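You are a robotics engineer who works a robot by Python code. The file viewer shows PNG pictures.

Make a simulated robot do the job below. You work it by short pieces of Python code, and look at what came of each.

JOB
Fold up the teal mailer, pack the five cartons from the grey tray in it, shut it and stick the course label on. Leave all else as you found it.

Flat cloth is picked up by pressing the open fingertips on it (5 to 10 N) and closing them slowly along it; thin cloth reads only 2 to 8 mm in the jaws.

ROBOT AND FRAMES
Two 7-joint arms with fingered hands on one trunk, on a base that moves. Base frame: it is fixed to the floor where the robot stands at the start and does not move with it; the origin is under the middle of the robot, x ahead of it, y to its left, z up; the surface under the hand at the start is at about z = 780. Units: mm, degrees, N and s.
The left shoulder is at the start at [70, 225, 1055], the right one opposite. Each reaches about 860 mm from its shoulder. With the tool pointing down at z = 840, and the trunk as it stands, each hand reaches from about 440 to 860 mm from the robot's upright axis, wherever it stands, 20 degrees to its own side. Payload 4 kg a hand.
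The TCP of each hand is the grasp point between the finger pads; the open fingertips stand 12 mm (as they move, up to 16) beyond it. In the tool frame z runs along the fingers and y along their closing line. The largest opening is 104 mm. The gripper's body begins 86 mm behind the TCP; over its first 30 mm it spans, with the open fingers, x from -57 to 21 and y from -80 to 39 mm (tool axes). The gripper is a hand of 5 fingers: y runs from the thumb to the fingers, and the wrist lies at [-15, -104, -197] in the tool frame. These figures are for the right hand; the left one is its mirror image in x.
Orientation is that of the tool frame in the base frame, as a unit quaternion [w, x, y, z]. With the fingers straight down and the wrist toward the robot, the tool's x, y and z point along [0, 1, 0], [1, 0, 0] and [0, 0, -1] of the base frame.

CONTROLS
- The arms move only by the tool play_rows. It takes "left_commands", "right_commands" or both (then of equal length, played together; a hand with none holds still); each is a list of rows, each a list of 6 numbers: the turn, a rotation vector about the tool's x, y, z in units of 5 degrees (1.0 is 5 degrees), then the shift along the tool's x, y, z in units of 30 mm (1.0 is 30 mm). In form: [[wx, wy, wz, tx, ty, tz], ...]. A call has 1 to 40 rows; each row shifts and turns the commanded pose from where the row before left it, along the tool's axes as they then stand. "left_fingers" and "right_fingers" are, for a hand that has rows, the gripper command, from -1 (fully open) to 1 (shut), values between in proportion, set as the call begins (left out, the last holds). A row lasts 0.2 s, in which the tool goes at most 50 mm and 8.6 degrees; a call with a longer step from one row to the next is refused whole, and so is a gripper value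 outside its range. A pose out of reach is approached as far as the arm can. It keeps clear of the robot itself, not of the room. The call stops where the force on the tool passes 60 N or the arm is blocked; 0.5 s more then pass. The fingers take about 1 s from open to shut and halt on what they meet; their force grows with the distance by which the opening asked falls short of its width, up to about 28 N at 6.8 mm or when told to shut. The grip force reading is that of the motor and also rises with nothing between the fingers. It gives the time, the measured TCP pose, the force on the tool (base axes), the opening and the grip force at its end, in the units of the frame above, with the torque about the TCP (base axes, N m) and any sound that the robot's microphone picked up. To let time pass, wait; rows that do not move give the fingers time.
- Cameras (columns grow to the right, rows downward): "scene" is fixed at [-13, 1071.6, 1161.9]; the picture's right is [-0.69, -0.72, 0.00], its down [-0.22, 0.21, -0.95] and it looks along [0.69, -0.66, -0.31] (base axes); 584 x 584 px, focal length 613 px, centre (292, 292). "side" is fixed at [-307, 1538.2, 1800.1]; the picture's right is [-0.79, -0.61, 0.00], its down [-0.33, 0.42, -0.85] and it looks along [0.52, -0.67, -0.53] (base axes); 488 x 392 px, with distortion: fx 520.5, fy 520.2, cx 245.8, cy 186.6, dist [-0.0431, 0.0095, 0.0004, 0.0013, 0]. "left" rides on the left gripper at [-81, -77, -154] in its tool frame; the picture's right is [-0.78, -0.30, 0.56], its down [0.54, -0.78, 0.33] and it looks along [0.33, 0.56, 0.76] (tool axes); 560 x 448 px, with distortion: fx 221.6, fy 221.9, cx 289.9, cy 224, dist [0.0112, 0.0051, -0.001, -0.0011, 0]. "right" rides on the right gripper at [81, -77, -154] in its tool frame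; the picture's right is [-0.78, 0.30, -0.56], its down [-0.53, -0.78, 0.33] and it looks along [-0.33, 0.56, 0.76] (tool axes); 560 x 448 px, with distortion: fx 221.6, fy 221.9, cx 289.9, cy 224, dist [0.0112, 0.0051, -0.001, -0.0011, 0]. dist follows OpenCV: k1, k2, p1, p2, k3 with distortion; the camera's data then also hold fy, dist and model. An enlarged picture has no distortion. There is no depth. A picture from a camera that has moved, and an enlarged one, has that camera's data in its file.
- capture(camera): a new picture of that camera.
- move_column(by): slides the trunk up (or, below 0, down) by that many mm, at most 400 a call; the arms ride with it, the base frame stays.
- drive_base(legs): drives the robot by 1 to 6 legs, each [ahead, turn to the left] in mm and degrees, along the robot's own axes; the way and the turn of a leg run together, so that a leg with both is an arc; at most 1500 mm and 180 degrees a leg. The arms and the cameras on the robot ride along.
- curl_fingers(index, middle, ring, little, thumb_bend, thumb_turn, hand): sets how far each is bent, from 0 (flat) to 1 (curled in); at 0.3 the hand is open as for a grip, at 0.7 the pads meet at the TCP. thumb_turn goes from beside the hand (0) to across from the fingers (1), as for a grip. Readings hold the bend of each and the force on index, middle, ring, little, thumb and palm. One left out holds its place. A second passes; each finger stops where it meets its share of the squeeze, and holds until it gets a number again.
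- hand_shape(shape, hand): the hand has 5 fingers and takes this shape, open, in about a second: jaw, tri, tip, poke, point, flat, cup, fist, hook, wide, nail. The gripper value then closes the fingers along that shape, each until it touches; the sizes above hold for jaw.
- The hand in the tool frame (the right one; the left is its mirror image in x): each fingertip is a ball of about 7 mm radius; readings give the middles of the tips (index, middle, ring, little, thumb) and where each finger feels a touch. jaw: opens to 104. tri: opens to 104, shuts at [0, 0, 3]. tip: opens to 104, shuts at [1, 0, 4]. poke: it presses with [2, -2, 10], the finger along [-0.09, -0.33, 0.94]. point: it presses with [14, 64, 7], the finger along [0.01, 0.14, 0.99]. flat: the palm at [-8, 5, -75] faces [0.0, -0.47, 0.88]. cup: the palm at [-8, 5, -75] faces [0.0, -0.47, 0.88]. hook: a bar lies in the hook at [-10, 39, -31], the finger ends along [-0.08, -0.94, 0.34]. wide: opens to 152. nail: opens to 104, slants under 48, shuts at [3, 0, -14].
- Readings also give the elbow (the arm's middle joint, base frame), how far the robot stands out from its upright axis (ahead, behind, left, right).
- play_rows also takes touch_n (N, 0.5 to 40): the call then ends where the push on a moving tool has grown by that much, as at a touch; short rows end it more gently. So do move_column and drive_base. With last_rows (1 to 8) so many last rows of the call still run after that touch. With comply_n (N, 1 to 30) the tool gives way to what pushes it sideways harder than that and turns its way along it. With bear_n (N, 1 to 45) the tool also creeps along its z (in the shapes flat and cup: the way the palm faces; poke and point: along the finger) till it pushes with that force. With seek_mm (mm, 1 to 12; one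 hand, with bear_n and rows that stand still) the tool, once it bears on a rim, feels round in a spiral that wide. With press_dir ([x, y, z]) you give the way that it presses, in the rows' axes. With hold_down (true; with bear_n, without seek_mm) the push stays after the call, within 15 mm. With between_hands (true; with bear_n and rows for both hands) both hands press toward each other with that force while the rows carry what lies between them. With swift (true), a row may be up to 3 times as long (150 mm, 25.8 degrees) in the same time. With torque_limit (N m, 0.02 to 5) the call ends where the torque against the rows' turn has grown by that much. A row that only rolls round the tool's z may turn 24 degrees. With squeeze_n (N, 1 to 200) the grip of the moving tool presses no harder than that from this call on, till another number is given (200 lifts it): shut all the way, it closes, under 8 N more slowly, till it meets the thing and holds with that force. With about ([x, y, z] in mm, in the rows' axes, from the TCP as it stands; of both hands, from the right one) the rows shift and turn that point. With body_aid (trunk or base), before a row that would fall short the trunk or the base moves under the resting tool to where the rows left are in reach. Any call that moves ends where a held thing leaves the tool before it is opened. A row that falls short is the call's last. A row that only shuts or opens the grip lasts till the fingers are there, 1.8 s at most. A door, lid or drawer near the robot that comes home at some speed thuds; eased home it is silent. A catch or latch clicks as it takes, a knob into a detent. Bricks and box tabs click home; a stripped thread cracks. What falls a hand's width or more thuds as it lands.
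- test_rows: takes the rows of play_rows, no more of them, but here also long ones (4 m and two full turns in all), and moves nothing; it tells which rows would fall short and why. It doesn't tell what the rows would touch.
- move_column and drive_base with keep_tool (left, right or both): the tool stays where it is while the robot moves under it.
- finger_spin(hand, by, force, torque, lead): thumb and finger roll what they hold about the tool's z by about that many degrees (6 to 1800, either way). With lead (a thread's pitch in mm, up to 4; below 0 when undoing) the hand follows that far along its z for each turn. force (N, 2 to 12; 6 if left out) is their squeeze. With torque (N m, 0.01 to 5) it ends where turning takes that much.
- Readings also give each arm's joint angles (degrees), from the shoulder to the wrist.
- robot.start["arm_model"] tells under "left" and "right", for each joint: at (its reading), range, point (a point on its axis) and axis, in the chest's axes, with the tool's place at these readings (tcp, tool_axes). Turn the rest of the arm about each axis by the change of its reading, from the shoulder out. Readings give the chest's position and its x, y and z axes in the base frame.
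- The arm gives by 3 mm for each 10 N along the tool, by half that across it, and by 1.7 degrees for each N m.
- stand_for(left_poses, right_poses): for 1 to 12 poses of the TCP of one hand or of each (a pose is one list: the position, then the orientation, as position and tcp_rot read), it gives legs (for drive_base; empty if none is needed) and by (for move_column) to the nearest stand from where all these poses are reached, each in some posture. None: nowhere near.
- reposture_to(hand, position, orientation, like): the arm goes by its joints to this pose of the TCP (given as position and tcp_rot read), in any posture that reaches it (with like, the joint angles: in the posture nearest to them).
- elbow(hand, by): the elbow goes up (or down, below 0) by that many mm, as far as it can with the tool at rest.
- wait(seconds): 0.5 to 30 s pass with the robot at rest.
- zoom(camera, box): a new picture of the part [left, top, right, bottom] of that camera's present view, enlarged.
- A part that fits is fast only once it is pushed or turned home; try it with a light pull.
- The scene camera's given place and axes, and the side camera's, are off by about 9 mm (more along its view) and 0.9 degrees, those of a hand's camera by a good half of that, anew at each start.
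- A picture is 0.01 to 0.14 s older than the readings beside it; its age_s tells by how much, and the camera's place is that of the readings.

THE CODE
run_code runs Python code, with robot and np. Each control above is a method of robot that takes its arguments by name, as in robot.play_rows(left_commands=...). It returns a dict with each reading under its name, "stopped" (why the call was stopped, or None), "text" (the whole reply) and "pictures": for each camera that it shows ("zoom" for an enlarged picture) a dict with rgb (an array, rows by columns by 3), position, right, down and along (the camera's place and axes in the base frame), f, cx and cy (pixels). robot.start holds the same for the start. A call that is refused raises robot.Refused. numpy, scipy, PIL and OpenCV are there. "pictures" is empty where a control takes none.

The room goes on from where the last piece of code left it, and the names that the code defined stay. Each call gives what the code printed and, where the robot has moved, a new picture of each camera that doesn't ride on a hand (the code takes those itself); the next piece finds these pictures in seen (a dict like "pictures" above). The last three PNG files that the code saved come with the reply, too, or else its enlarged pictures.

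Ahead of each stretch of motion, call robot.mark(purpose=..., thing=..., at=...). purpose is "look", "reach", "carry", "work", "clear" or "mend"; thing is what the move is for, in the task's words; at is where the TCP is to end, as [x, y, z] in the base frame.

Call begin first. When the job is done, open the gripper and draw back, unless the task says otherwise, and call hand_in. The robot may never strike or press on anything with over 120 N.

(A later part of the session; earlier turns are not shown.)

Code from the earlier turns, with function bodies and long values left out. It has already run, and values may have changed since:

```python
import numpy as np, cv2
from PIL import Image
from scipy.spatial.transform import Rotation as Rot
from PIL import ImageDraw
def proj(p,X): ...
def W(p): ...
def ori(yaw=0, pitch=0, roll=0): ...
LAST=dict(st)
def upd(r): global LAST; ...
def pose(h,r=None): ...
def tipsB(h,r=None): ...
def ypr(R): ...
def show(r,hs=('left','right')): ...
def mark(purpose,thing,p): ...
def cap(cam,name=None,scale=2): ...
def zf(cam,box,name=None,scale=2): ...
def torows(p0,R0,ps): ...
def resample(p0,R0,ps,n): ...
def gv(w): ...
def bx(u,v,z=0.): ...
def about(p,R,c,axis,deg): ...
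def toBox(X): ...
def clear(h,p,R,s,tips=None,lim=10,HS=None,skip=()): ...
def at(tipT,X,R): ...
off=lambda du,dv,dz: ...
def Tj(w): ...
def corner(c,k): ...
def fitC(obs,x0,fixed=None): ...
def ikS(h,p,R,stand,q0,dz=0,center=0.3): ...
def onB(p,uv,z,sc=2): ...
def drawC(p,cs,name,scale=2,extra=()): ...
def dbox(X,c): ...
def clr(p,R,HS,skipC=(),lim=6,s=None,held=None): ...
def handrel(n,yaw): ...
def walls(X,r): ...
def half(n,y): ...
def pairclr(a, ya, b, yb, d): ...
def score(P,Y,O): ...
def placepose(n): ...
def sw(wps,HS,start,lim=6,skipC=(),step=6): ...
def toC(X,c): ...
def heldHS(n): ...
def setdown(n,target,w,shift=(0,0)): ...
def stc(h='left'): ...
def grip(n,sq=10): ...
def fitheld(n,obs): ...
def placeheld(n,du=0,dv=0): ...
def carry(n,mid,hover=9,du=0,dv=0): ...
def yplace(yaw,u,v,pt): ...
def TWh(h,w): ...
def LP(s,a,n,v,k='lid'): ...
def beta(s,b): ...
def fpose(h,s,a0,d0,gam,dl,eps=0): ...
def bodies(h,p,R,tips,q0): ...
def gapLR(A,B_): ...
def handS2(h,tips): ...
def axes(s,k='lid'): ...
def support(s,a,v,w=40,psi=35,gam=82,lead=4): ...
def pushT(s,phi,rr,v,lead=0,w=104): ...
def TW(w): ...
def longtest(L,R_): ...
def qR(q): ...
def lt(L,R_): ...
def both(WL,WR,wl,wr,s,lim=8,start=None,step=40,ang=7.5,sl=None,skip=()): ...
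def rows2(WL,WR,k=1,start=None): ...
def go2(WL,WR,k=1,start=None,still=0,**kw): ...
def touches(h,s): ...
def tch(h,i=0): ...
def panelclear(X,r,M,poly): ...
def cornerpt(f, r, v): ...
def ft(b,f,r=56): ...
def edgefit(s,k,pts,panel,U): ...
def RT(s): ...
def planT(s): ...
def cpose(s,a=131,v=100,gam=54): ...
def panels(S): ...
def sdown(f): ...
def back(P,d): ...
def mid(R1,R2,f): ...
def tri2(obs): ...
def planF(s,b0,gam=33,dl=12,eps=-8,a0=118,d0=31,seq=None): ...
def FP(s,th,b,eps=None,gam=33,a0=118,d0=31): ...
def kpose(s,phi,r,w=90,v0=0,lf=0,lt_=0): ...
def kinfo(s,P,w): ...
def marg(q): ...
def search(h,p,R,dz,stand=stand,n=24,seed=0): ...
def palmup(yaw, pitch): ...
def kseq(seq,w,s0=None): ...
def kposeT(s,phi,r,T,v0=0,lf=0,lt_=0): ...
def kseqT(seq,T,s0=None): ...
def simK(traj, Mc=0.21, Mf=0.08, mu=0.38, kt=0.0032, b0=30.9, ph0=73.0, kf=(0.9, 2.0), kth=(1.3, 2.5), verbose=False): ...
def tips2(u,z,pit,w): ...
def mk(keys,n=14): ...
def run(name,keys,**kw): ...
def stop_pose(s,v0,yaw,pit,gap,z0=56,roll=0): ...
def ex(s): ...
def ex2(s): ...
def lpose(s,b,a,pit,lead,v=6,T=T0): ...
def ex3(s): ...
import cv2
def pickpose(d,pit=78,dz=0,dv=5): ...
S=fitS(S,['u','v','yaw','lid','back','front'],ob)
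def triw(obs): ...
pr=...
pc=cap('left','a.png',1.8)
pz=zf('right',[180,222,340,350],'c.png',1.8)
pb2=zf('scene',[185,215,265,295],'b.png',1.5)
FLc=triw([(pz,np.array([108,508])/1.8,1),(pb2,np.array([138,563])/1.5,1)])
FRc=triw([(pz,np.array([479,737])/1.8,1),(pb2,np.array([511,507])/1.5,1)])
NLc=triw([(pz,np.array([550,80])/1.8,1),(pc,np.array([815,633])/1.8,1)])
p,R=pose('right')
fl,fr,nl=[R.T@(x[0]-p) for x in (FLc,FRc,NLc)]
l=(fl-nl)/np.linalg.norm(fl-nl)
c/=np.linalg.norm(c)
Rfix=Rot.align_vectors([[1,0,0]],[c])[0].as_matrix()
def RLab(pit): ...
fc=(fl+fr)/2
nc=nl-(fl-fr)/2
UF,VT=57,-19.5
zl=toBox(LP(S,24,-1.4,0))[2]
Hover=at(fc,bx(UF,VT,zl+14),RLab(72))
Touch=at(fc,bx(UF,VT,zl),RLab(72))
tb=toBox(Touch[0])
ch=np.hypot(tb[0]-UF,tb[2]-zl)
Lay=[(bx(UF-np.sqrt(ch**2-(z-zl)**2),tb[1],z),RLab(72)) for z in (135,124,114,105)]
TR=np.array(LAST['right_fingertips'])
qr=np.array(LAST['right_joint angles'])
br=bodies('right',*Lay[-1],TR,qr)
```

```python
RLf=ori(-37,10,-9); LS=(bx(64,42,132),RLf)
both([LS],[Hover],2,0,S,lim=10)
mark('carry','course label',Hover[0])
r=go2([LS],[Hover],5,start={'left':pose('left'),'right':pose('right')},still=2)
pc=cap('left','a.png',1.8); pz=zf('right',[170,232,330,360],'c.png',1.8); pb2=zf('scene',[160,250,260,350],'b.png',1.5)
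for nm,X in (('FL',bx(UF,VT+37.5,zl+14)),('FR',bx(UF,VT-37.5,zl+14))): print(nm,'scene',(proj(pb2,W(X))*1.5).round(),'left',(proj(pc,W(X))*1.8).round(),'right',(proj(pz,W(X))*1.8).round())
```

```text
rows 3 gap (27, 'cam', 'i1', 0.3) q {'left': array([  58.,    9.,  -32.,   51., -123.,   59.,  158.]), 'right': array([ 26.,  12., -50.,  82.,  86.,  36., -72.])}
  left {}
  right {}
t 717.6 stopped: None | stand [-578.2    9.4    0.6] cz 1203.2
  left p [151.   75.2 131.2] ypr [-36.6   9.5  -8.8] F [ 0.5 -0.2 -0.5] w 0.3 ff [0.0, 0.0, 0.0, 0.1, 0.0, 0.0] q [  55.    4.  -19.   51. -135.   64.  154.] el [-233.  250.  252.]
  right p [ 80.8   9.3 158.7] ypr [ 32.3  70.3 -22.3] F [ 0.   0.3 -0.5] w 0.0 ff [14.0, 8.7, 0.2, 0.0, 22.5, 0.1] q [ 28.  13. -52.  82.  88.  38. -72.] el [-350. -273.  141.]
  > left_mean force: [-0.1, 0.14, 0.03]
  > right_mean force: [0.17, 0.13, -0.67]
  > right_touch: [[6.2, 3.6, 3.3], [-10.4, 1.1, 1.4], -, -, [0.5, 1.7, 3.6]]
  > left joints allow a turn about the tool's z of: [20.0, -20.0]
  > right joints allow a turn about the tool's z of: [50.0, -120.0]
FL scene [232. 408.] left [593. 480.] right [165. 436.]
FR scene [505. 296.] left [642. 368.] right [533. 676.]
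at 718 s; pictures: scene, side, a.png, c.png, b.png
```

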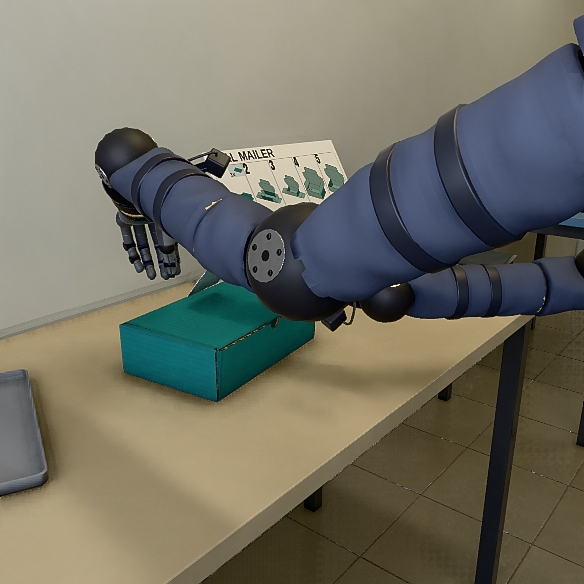

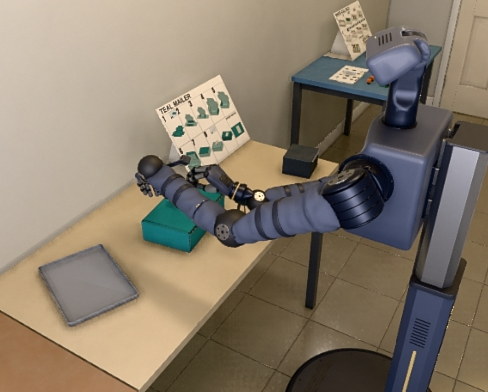

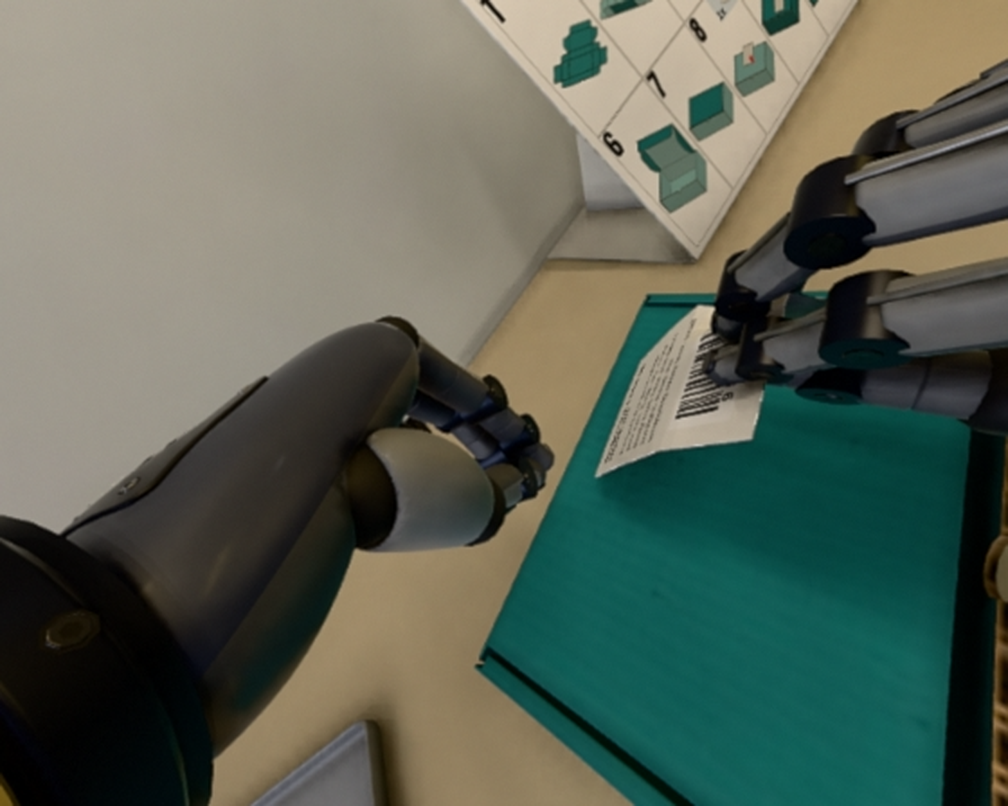

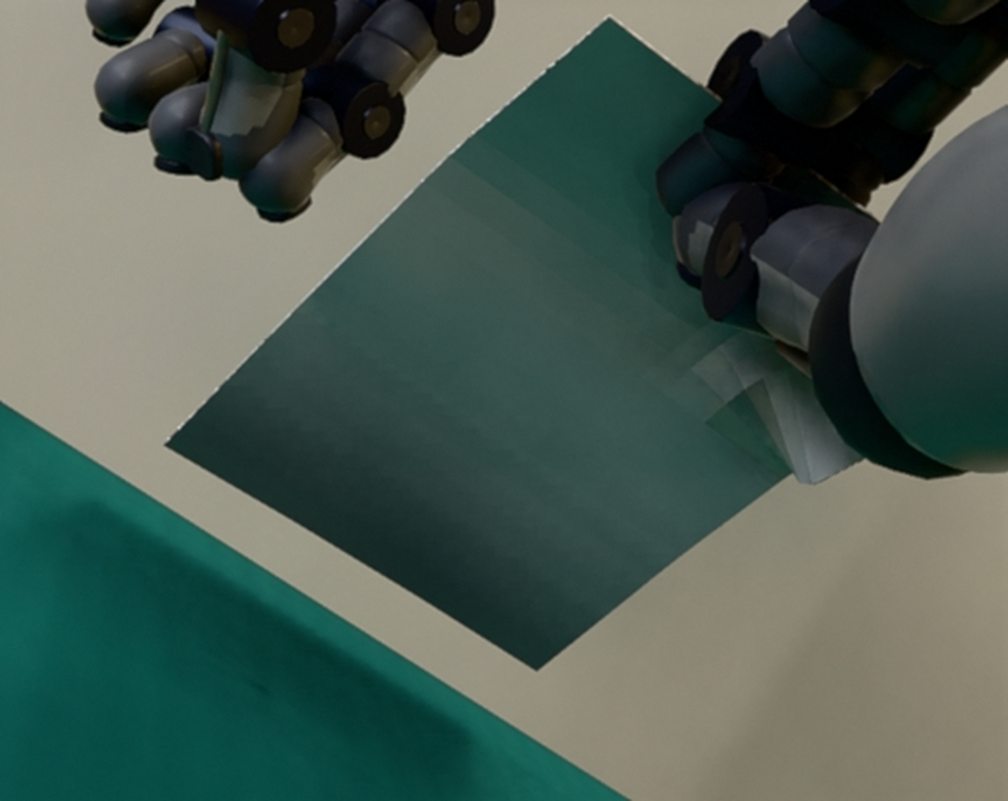

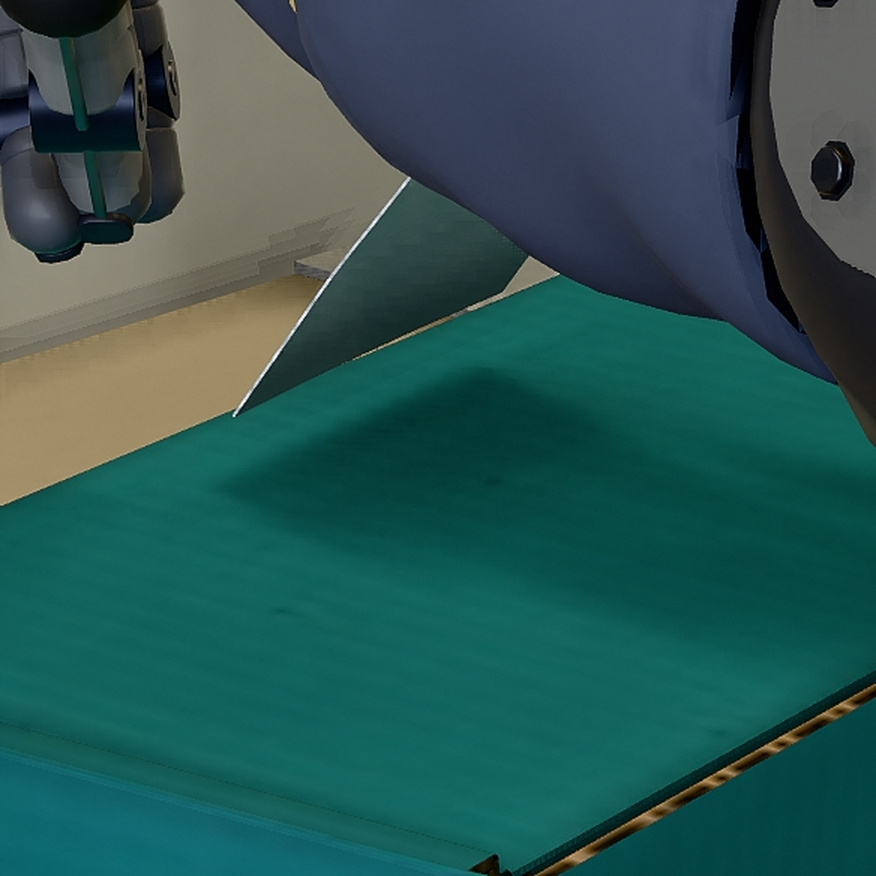

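```python
FLc=triw([(pz,np.array([165,444])/1.8,1),(pb2,np.array([234,416])/1.5,1),(pc,np.array([596,478])/1.8,1)])
FRc=triw([(pz,np.array([537,670])/1.8,1),(pb2,np.array([505,290])/1.5,1)])
print(toBox(FLc[0]).round(1),FLc[1],toBox(FRc[0]).round(1),FRc[1])
print('lid back corners by left cam',toBox(onB(pc,(490,648),73.7,1.8)).round(1),toBox(onB(pc,(651,306),73.7,1.8)).round(1),'lid front edge',toBox(onB(pc,(969,430),69.5,1.8)).round(1),toBox(onB(pc,(944,800),69.5,1.8)).round(1))
```

```text
[56.8 16.8 85.7] [np.float64(0.5), np.float64(0.7), np.float64(1.0)] [ 57.1 -57.1  88.1] [np.float64(0.0), np.float64(0.0)]
lid back corners by left cam [ 79.4 115.8  73.7] [  76.4 -118.1   73.7] lid front edge [-78.5 -55.7  69.5] [-79.8  72.3  69.5]
at 718 s; pictures: none, as the robot has not moved
```

```python
p,R=pose('right'); fcw=(FLc[0]+FRc[0])/2
p1,R1_=about(p,R,fcw,off(1,0,0),1.7); fct=R.T@(fcw-p)
Touch=at(fct,bx(UF,VT-0.3,zl),R1_); tb=toBox(Touch[0]); ch=np.hypot(tb[0]-UF,tb[2]-zl); print(tb.round(1),ch,'check roll',toBox(Touch[0]+R1_@R.T@(FLc[0]-p)).round(1),toBox(Touch[0]+R1_@R.T@(FRc[0]-p)).round(1))
Lay=[(bx(UF-np.sqrt(ch**2-(z-zl)**2),tb[1]+(1-(z-zl)/(tb[2]-zl))*-2.0,z),R1_) for z in (139,132,125,118,111,104)]
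nct=R.T@(bx(0,0,0)-bx(0,0,0))+nc
print('near end centre at the end',toBox(Lay[-1][0]+R1_@nc).round(1))
WR=resample(p,R,[Touch],3)+Lay
pl_,Rl_=pose('left'); LAb=at([5,0,4],bx(41,VT,zl+32),RLf)
WL=[(pl_,Rl_)]*3+resample(pl_,Rl_,[(bx(50,0,126),RLf),LAb],6)
mark('carry','course label',Lay[-1][0])
r=go2(WL,WR,1,start={'left':(pl_,Rl_),'right':(p,R)},still=1)
pc=cap('left','a.png',1.8); pz=zf('right',[150,212,330,356],'c.png',1.8); pb2=zf('scene',[160,250,290,350],'b.png',1.5)
```

```text
[-14.4 -17.3 144.9] 101.3699035104975 check roll [56.9 17.2 73. ] [ 57.1 -56.8  73.1]
near end centre at the end [-48.4 -23.1 111.1]
t 719.9 stopped: None | stand [-578.2    9.4    0.6] cz 1204.5
  left p [132.3  11.1 110.1] ypr [-37.3   9.9  -9. ] F [-0.7 -0.4  0. ] w 0.3 ff [0.0, 0.1, 0.0, 0.0, 0.1, 0.1] q [  52.   -1.  -22.   53. -139.   60.  159.] el [-242.  222.  236.]
  right p [ 56.4   3.6 104.7] ypr [ 27.7  70.9 -17.2] F [-0.3 -0.4  0.8] w 0.0 ff [14.0, 8.8, 0.1, 0.0, 22.5, 0.0] q [ 25.  14. -57.  77.  80.  45. -61.] el [-362. -282.  137.]
  > right_touch: [[5.8, 3.2, 3.1], [-9.3, 2.1, 2.4], -, -, [0.5, 1.5, 2.3]]
  > left joints allow a turn about the tool's z of: [30.0, -10.0]
  > right joints allow a turn about the tool's z of: [60.0, -50.0]
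at 720 s; pictures: scene, side, a.png, c.png, b.png
```

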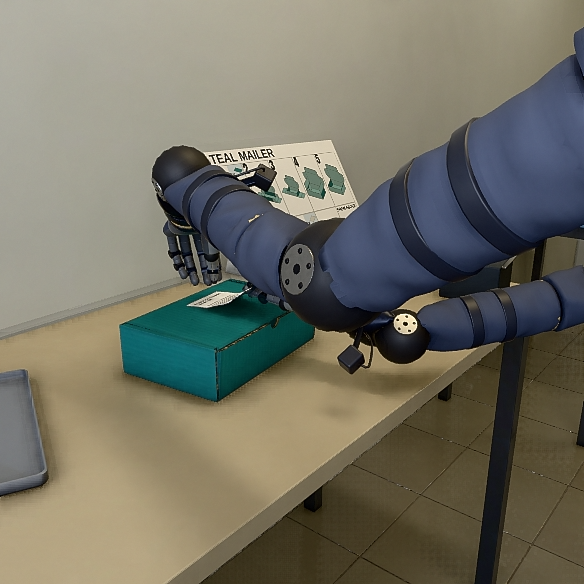

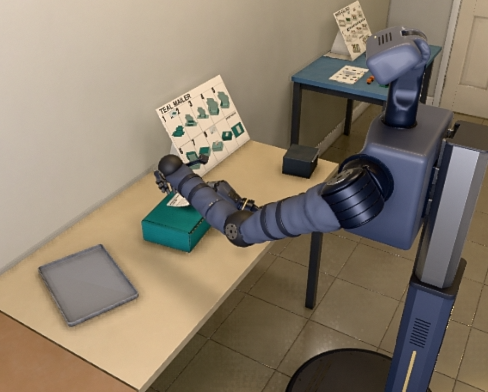

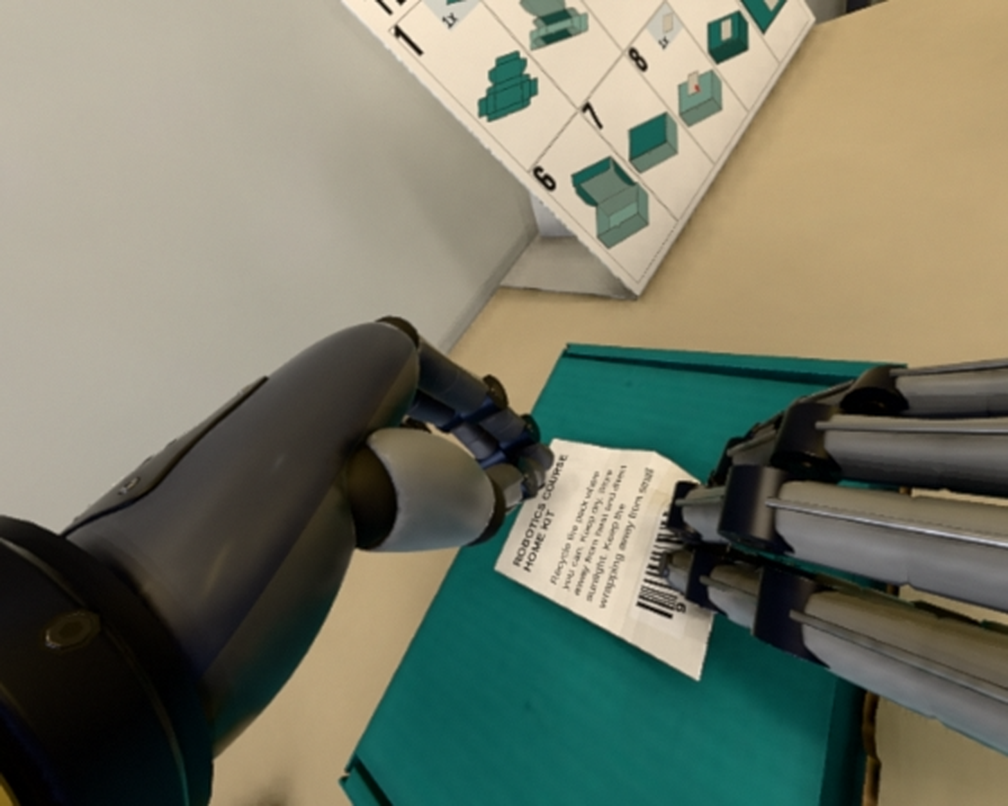

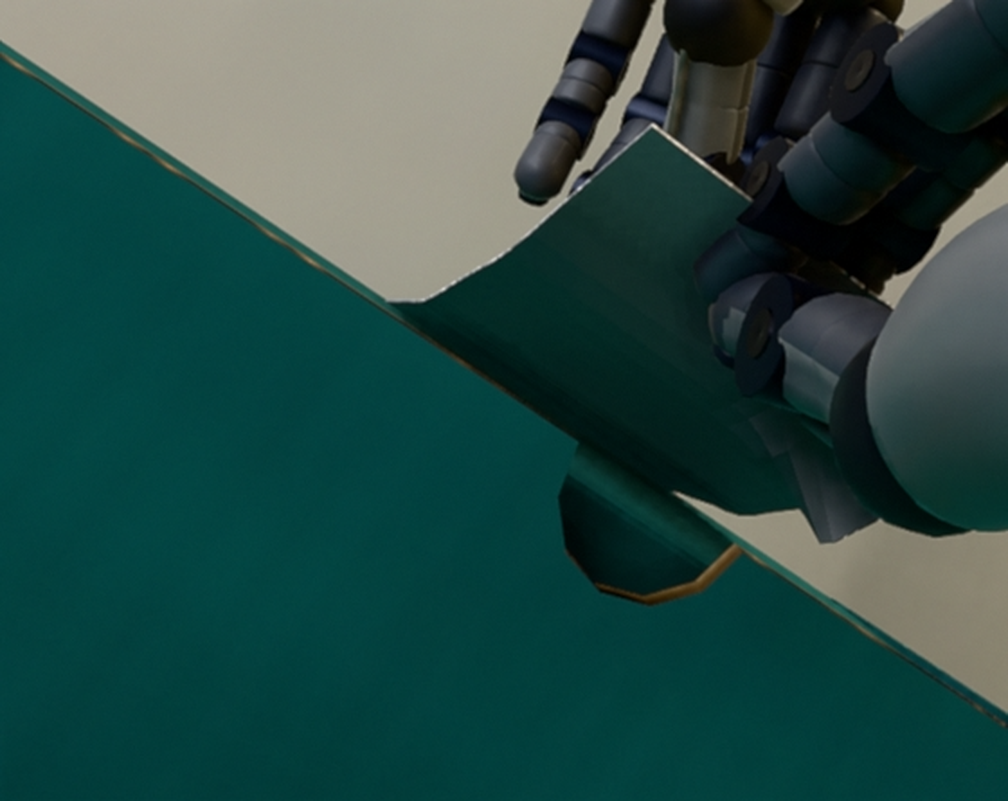

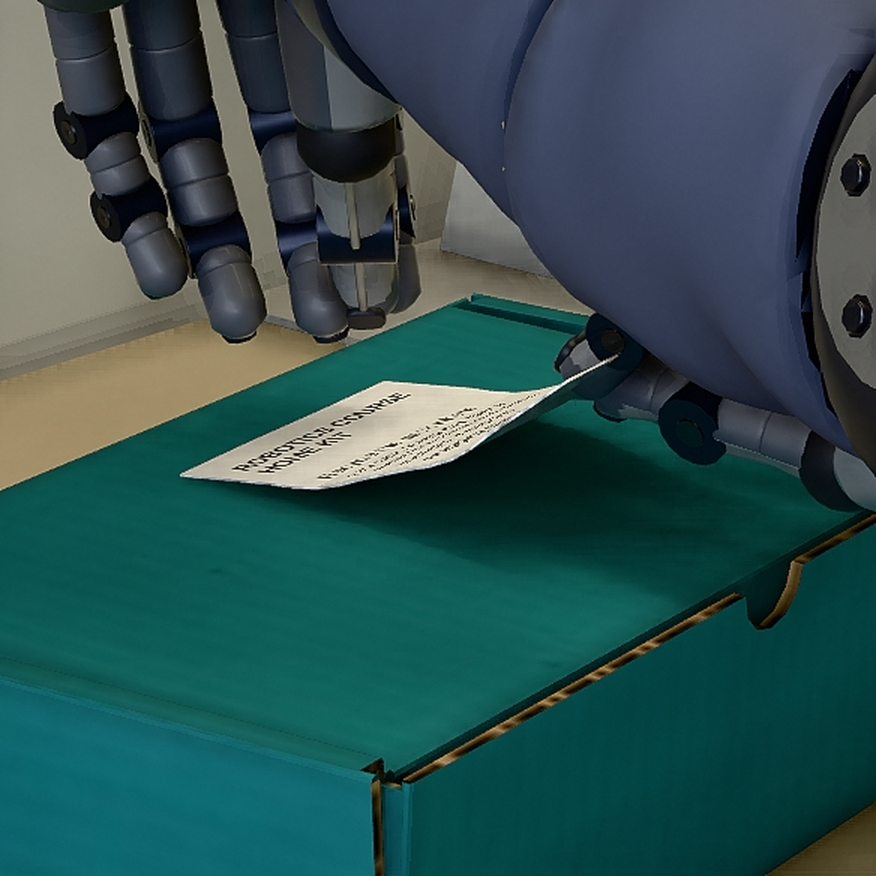

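```python
FLc=triw([(pb2,np.array([180,476])/1.5,1),(pc,np.array([496,570])/1.8,1)]); FRc=triw([(pb2,np.array([385,381])/1.5,1),(pc,np.array([553,438])/1.8,1)])
NLc=triw([(pz,np.array([652,123])/1.8,1),(pc,np.array([699,680])/1.8,1),(pb2,np.array([617,355])/1.5,.5)])
for x in (FLc,FRc,NLc): print(toBox(x[0]).round(1),x[1])
for uv in ((496,570),(553,438),(352,763),(570,354)): print(toBox(onB(pc,uv,73.3,1.8)).round(1))
```

```text
[57.8 18.3 73. ] [np.float64(0.5), np.float64(0.5)]
[ 61.9 -59.8  72.6] [np.float64(0.8), np.float64(0.8)]
[-49.3  14.4 114.3] [np.float64(3.5), np.float64(2.1), np.float64(9.2)]
[58.1 18.5 73.3]
[ 62.3 -59.3  73.3]
[ 84.  120.7  73.3]
[  79.8 -120.    73.3]
at 720 s; pictures: none, as the robot has not moved
```

```python
def topview(p_,z,name,ur=(-100,100),vr=(-135,135),k=4,marks=True):
    us=np.arange(ur[1],ur[0],-1/k); vs=np.arange(vr[1],vr[0],-1/k); V,U=np.meshgrid(vs,us)
    M=panels({q:S.get(q,0) for q in('u','v','yaw')})['base'][0]
    X=(np.c_[U.ravel(),V.ravel(),np.full(U.size,z),np.ones(U.size)]@M.T)[:,:3]
    uv=proj(p_,W(X)).astype(np.float32); img=cv2.remap(p_['rgb'],uv[:,0].reshape(U.shape),uv[:,1].reshape(U.shape),cv2.INTER_CUBIC)
    im=Image.fromarray(img); d=ImageDraw.Draw(im); f=lambda u,v:((vr[1]-v)*k,(ur[1]-u)*k)
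    if marks:
        d.line([f(57,18.5),f(57,-57.5),f(-57,-57.5),f(-57,18.5),f(57,18.5)],fill=(255,0,0)); d.line([f(80,114.5),f(80,-114.5),f(-79,-114.5),f(-79,114.5),f(80,114.5)],fill=(255,255,0))
    im.save(name)
pcz=zf('left',[170,170,517,448]); topview(pcz,73.3,'a.png'); ps2=zf('scene',[115,255,325,400]); topview(ps2,73.3,'b.png')
```

```text
at 720 s; pictures: a.png, b.png
```

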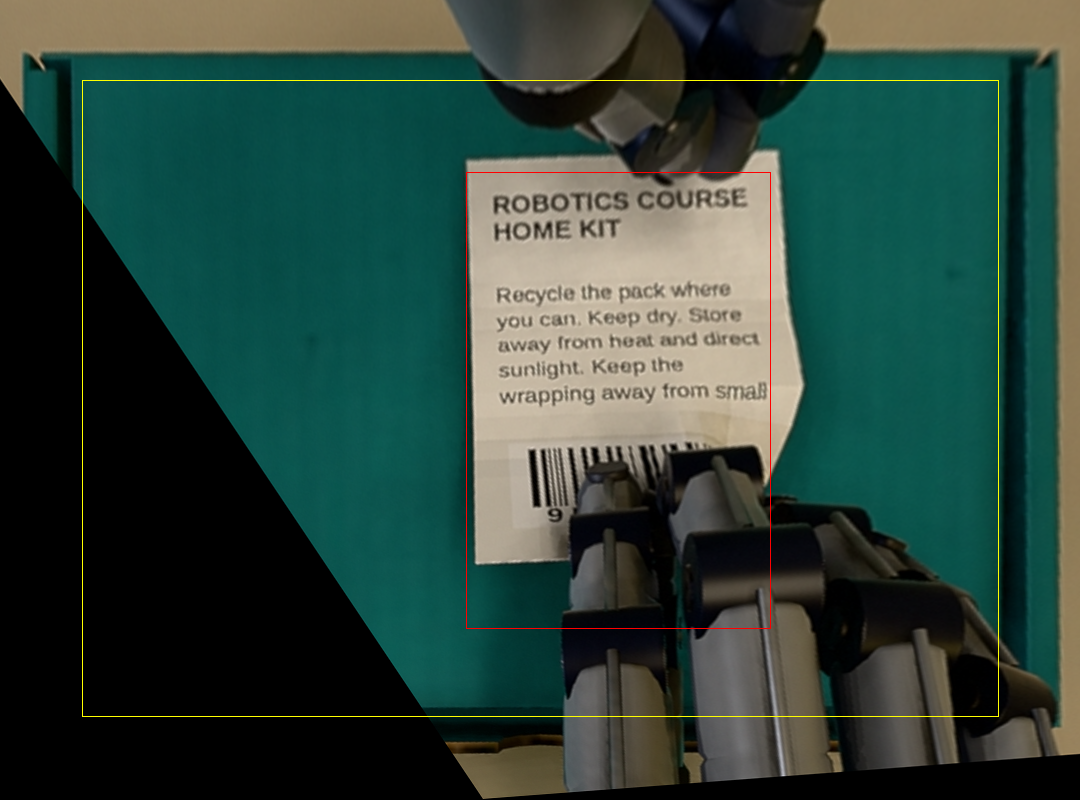

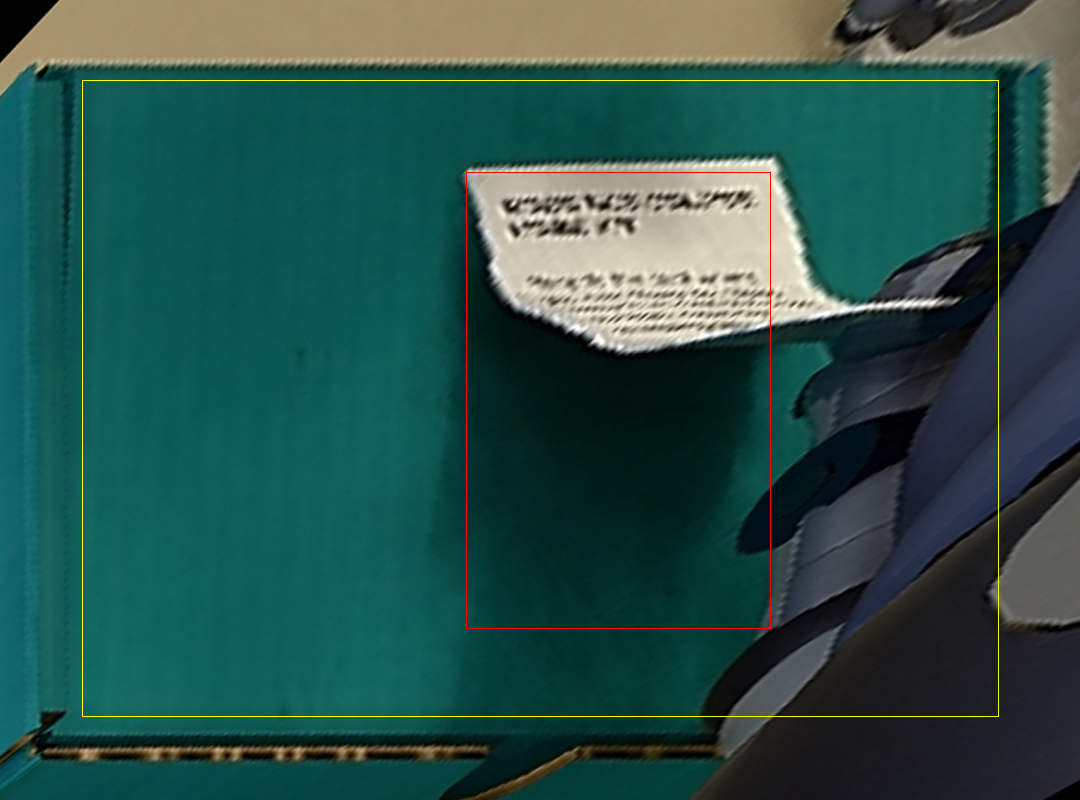

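```python
p,R=pose('right'); Rc=about(p,R,bx(59,VT,73),[0,0,1],-1.3)
pl_,Rl_=pose('left'); TLc=np.array(LAST['left_fingertips']); print(TLc.tolist())
Lnear=at([5,0,4],bx(42,VT,zl+14),RLf); Ldown=at([5,0,4],bx(42,VT,zl+1),RLf)
print([toBox(Ldown[0]+Ldown[1]@t).round(1).tolist() for t in TLc])
mark('work','course label',Ldown[0])
r=go2([Lnear],[Rc],2,start={'left':(pl_,Rl_),'right':(p,R)})
r=go2([Ldown],None,4,start={'left':pose('left')},touch_n=6)
pcz=zf('left',[170,170,517,448]); topview(pcz,73.3,'a.png'); pb2=zf('scene',[160,250,290,350],'b.png',1.5)
```

```text
[[-6.4, 8.7, 3.3], [9.2, 1.7, 3.2], [27.9, 3.9, 1.5], [42.0, 6.7, -10.9], [-1.4, 3.0, 1.0]]
[[39.9, -33.2, 78.0], [46.2, -17.6, 74.5], [61.0, -6.0, 73.6], [72.9, 4.6, 84.0], [39.5, -25.3, 78.5]]
t 720.9 stopped: None | stand [-578.2    9.4    0.6] cz 1204.5
  left p [134.8  10.2  92.4] ypr [-36.7  10.6  -9.1] F [-0.4 -0.   0.2] w 0.3 ff [0.0, 0.1, 0.0, 0.0, 0.0, 0.1] q [  51.   -2.  -22.   50. -139.   57.  158.] el [-243.  216.  234.]
  right p [ 56.8   6.7 105.2] ypr [ 26.6  70.8 -17.5] F [-0.2 -0.5  0.7] w 0.0 ff [14.0, 8.6, 0.0, 0.1, 22.5, 0.1] q [ 24.  13. -57.  77.  81.  46. -62.] el [-363. -274.  135.]
  > right_touch: [[5.8, 3.8, 2.8], [-10.5, 2.7, 2.2], -, -, [0.3, 2.1, 2.6]]
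  > left joints allow a turn about the tool's z of: [30.0, -10.0]
  > right joints allow a turn about the tool's z of: [60.0, -50.0]
t 722.3 stopped: stopped in row 4 (left hand): the force on the tool changed by as much as was asked; the commanded pose now lies on the row's line, as far along as the tool got | stand [-578.2    9.4    0.6] cz 1204.3
  left p [134.8   8.1  87.3] ypr [-36.9  10.   -9. ] F [-0.4  0.1  2. ] w 0.3 ff [0.0, 0.1, 0.0, 0.1, 0.1, 0.0] q [  52.   -1.  -25.   49. -136.   56.  159.] el [-243.  220.  235.]
  > right_touch: [[6.2, 2.6, 4.4], [-13.5, 1.8, 1.9], -, -, [-0.9, 2.4, 2.8]]
  > left joints allow a turn about the tool's z of: [20.0, -10.0]
  > stopped in row 4 (left hand): the force on the tool changed by as much as was asked; the commanded pose now lies on the row's line, as far along as the tool got
at 722 s; pictures: scene, side, a.png, b.png
```

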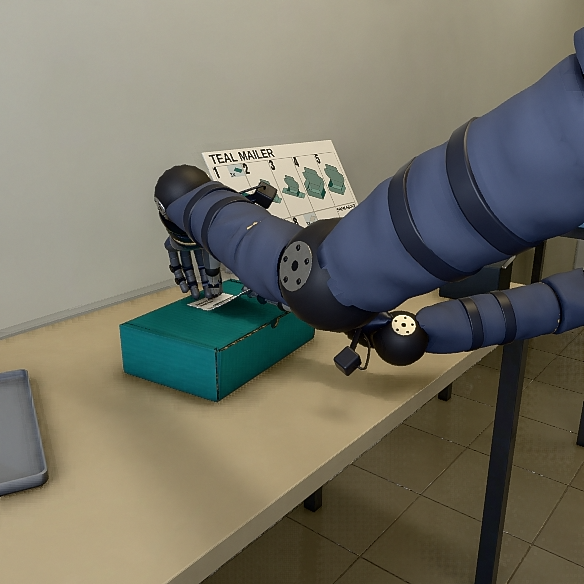

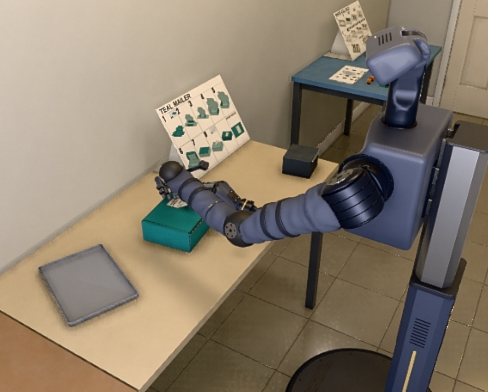

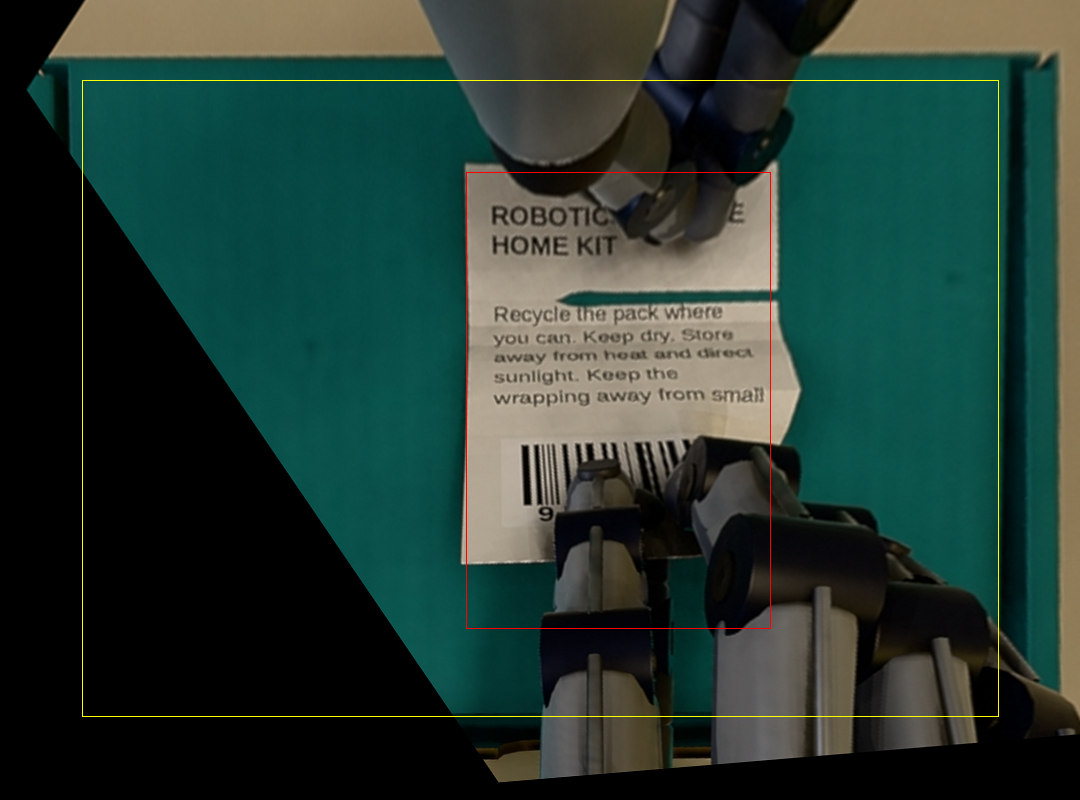

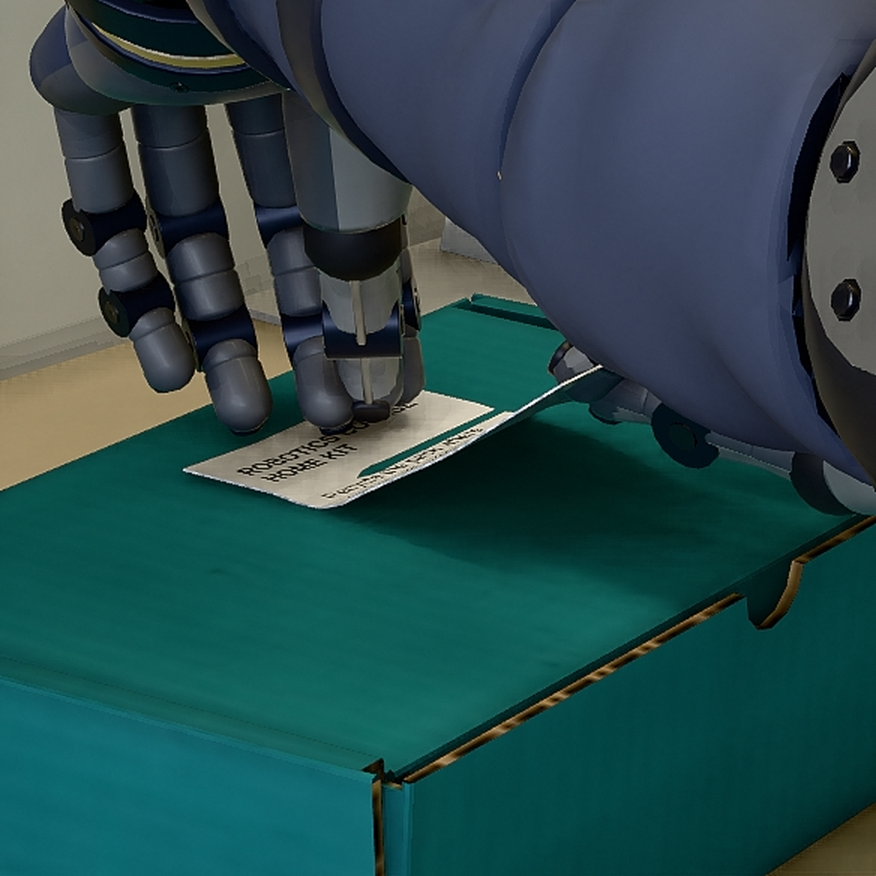

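```python
pl_,Rl_=pose('left'); pd=(Rl_.T@np.array([0,0,-1.])).round(3).tolist()
mark('work','course label',pl_-[0,0,2])
r=upd(robot.play_rows(left_commands=[[0]*6]*3,bear_n=6,press_dir=pd,hold_down=True)); show(r,['left'])
p,R=pose('right')
O1=(p+off(-48,0,2),R); O2=(p+off(-85,-25,22),mid(R,ori(8,60),0.4))
print([clear('right',*x,S,HS=handS2('right',TWh('right',20)),lim=9) for x in ((p,R),(p+off(-24,0,1),R),O1,O2)])
mark('clear','course label',O1[0])
r=go2(None,[(p,R)]*3+resample(p,R,[O1],4),1,start={'right':(p,R)},right_fingers=gv(20)); show(r,['left'])
pcz=zf('left',[170,170,517,448]); topview(pcz,73.3,'a.png'); pb2=zf('scene',[160,250,290,350],'b.png',1.5); pz=zf('right',[150,212,330,356],'c.png',1.5)
```

```text
t 723.1 stopped: None | stand [-578.2    9.4    0.6] cz 1204.4
  left p [134.6   8.2  87.1] ypr [-37.1  10.1  -8.9] F [ 0.9 -0.6  3.4] w 0.3 ff [0.0, 0.0, 0.1, 0.1, 0.1, 0.1] q [  52.   -1.  -25.   49. -136.   56.  158.] el [-242.  220.  234.]
  > left_mean force: [0.68, -0.35, 3.72]
  > right_mean force: [0.57, 0.72, -0.2]
  > right_touch: [[5.6, 4.0, 4.1], [-11.6, 2.1, 2.1], -, -, [0.5, 2.6, 3.1]]
  > left joints allow a turn about the tool's z of: [20.0, -10.0]
[{'tT>lid': 8.4}, {}, {'tT>front': 8.8}, {}]
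t 726.5 stopped: None | stand [-578.2    9.4    0.6] cz 1205.4
  right p [  9.   -2.1 105.4] ypr [ 26.7  70.8 -17.4] F [-0.2  0.5  0.2] w 20.0 ff [0.0, 0.1, 0.0, 0.0, 0.6, 0.0] q [ 18.  16. -56.  87.  81.  46. -67.] el [-397. -294.  124.]
  > left_touch: [-, -, [30.6, 0.7, 8.2], -, -]
  > right_touch: [-, -, -, -, [-0.5, -12.2, 2.5]]
  > right joints allow a turn about the tool's z of: [70.0, -100.0]
t 726.5 stopped: None | stand [-578.2    9.4    0.6] cz 1205.4
  left p [132.5   8.   87.4] ypr [-37.1  10.1  -8.9] F [-2.4 -0.3  5.5] w 0.3 ff [0.0, 0.0, 1.4, 0.0, 0.0, 0.0] q [  52.   -1.  -25.   49. -136.   56.  158.] el [-242.  220.  234.]
  > left_touch: [-, -, [30.6, 0.7, 8.2], -, -]
  > right_touch: [-, -, -, -, [-0.5, -12.2, 2.5]]
  > right joints allow a turn about the tool's z of: [70.0, -100.0]
at 727 s; pictures: scene, side, a.png, b.png, c.png
```

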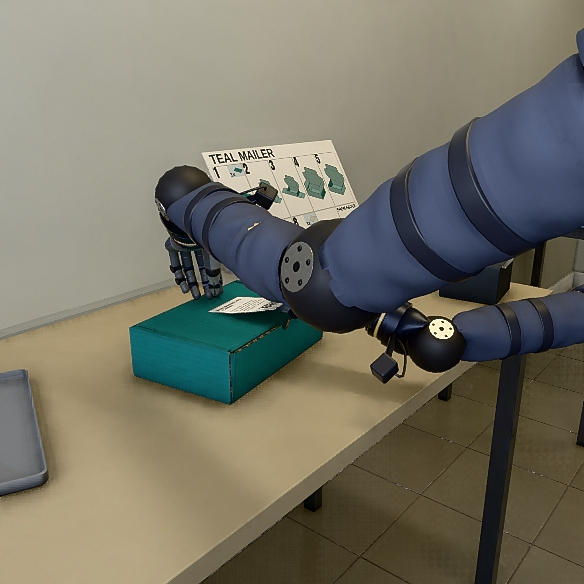

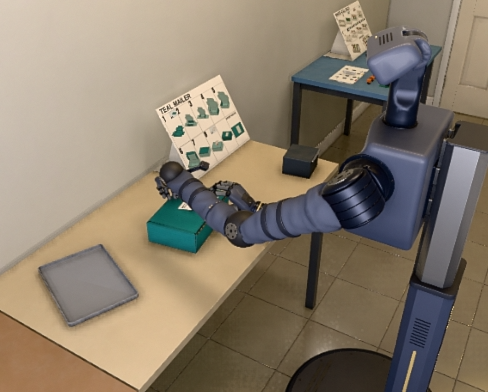

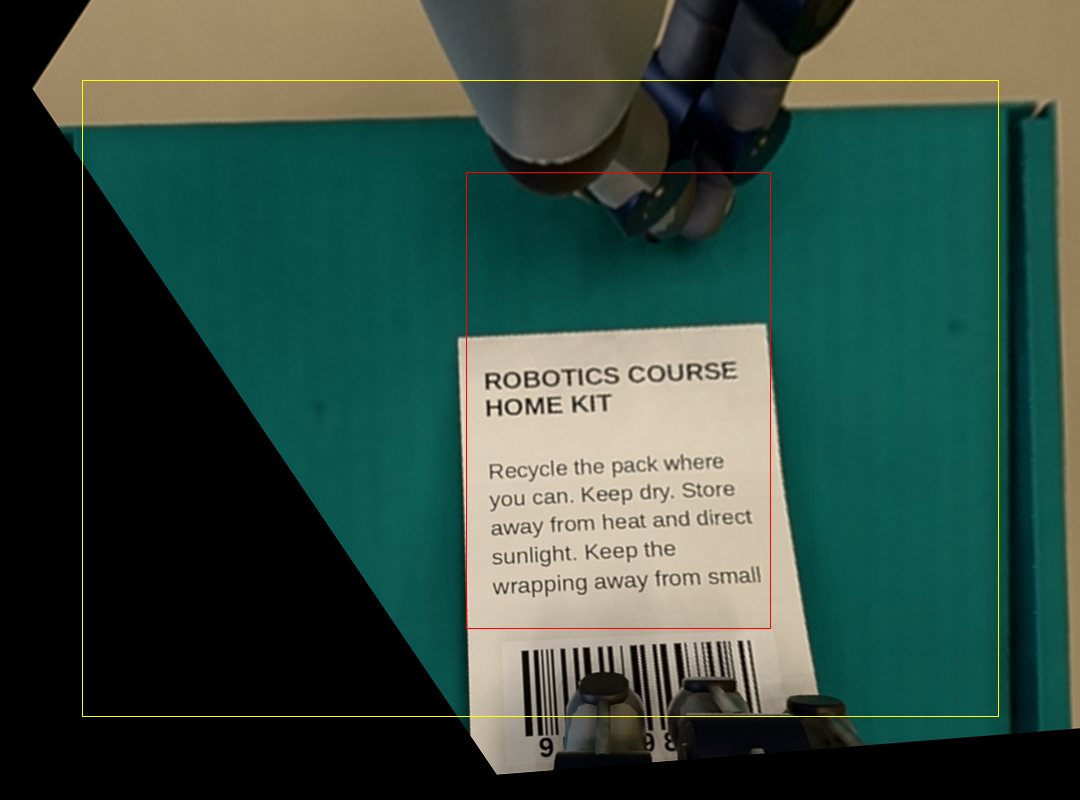

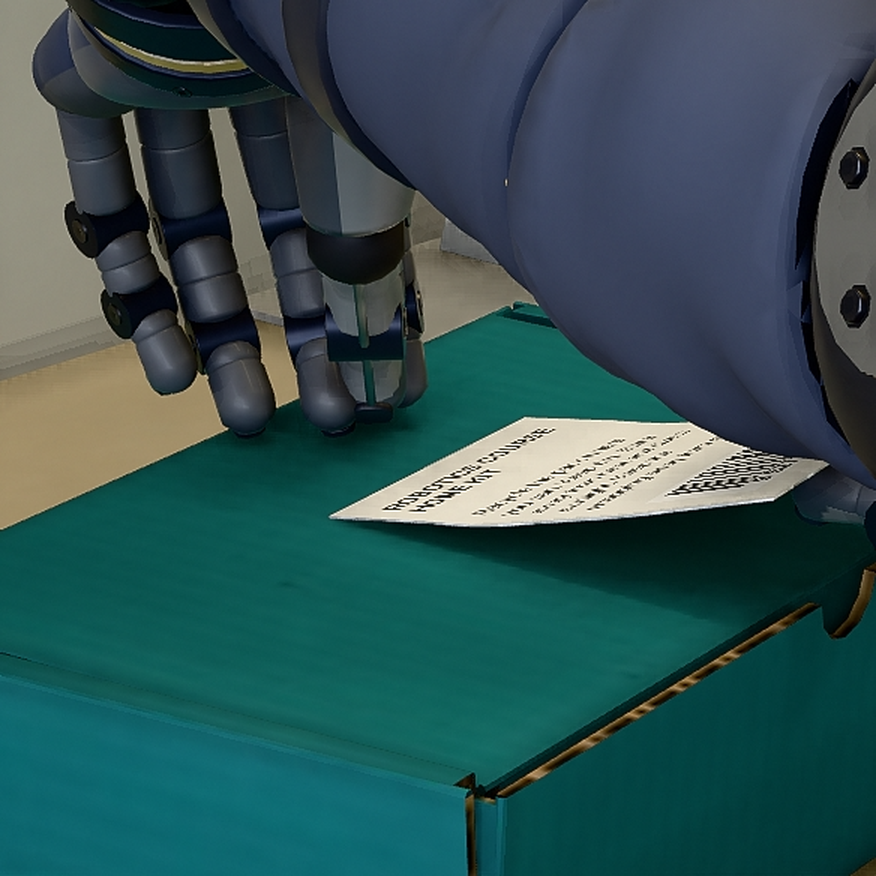

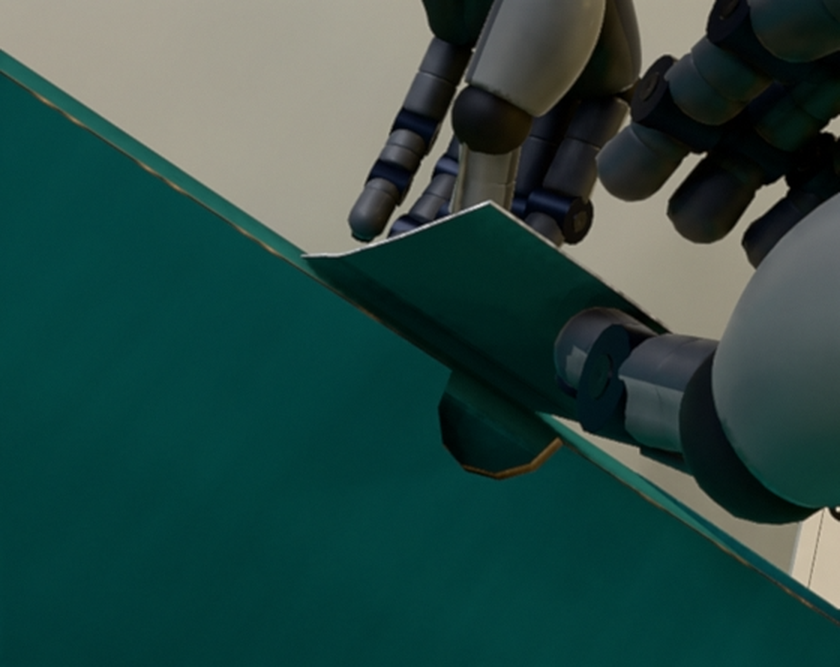

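```python
ps2=zf('scene',[115,255,335,410],'b.png',1.6)
Sold=dict(S)
# update box pose from the top view: back outline and right outline
dy=1.25; cen=bx(-14.9,-0.3,0); S={**S,'u':float(cen[0]),'v':float(cen[1]),'yaw':S['yaw']+dy}
topview(pcz,73.3,'a.png'); topview(ps2,73.3,'c.png')
print(S['u'],S['v'],S['yaw']); print('right thumb',toBox(tipsB('right')[4]).round(1),'touch',toBox(tch('right',4)).round(1)); print(toBox(tipsB('left')[1]).round(1),toBox(tipsB('left')[2]).round(1),LAST['left_fingertips'])
```

```text
78.42414607988589 24.268880988804945 8.940000000000001
right thumb [-76.  -18.1  86.1] touch [-74.1 -17.   93.1]
[ 58.8 -20.2  83.2] [73.1 -8.8 83.7] [[-6.4, 8.7, 3.3], [9.2, 1.7, 3.2], [27.2, 3.5, 0.2], [42.0, 6.7, -10.9], [-1.4, 3.0, 1.0]]
at 727 s; pictures: b.png, a.png, c.png
```

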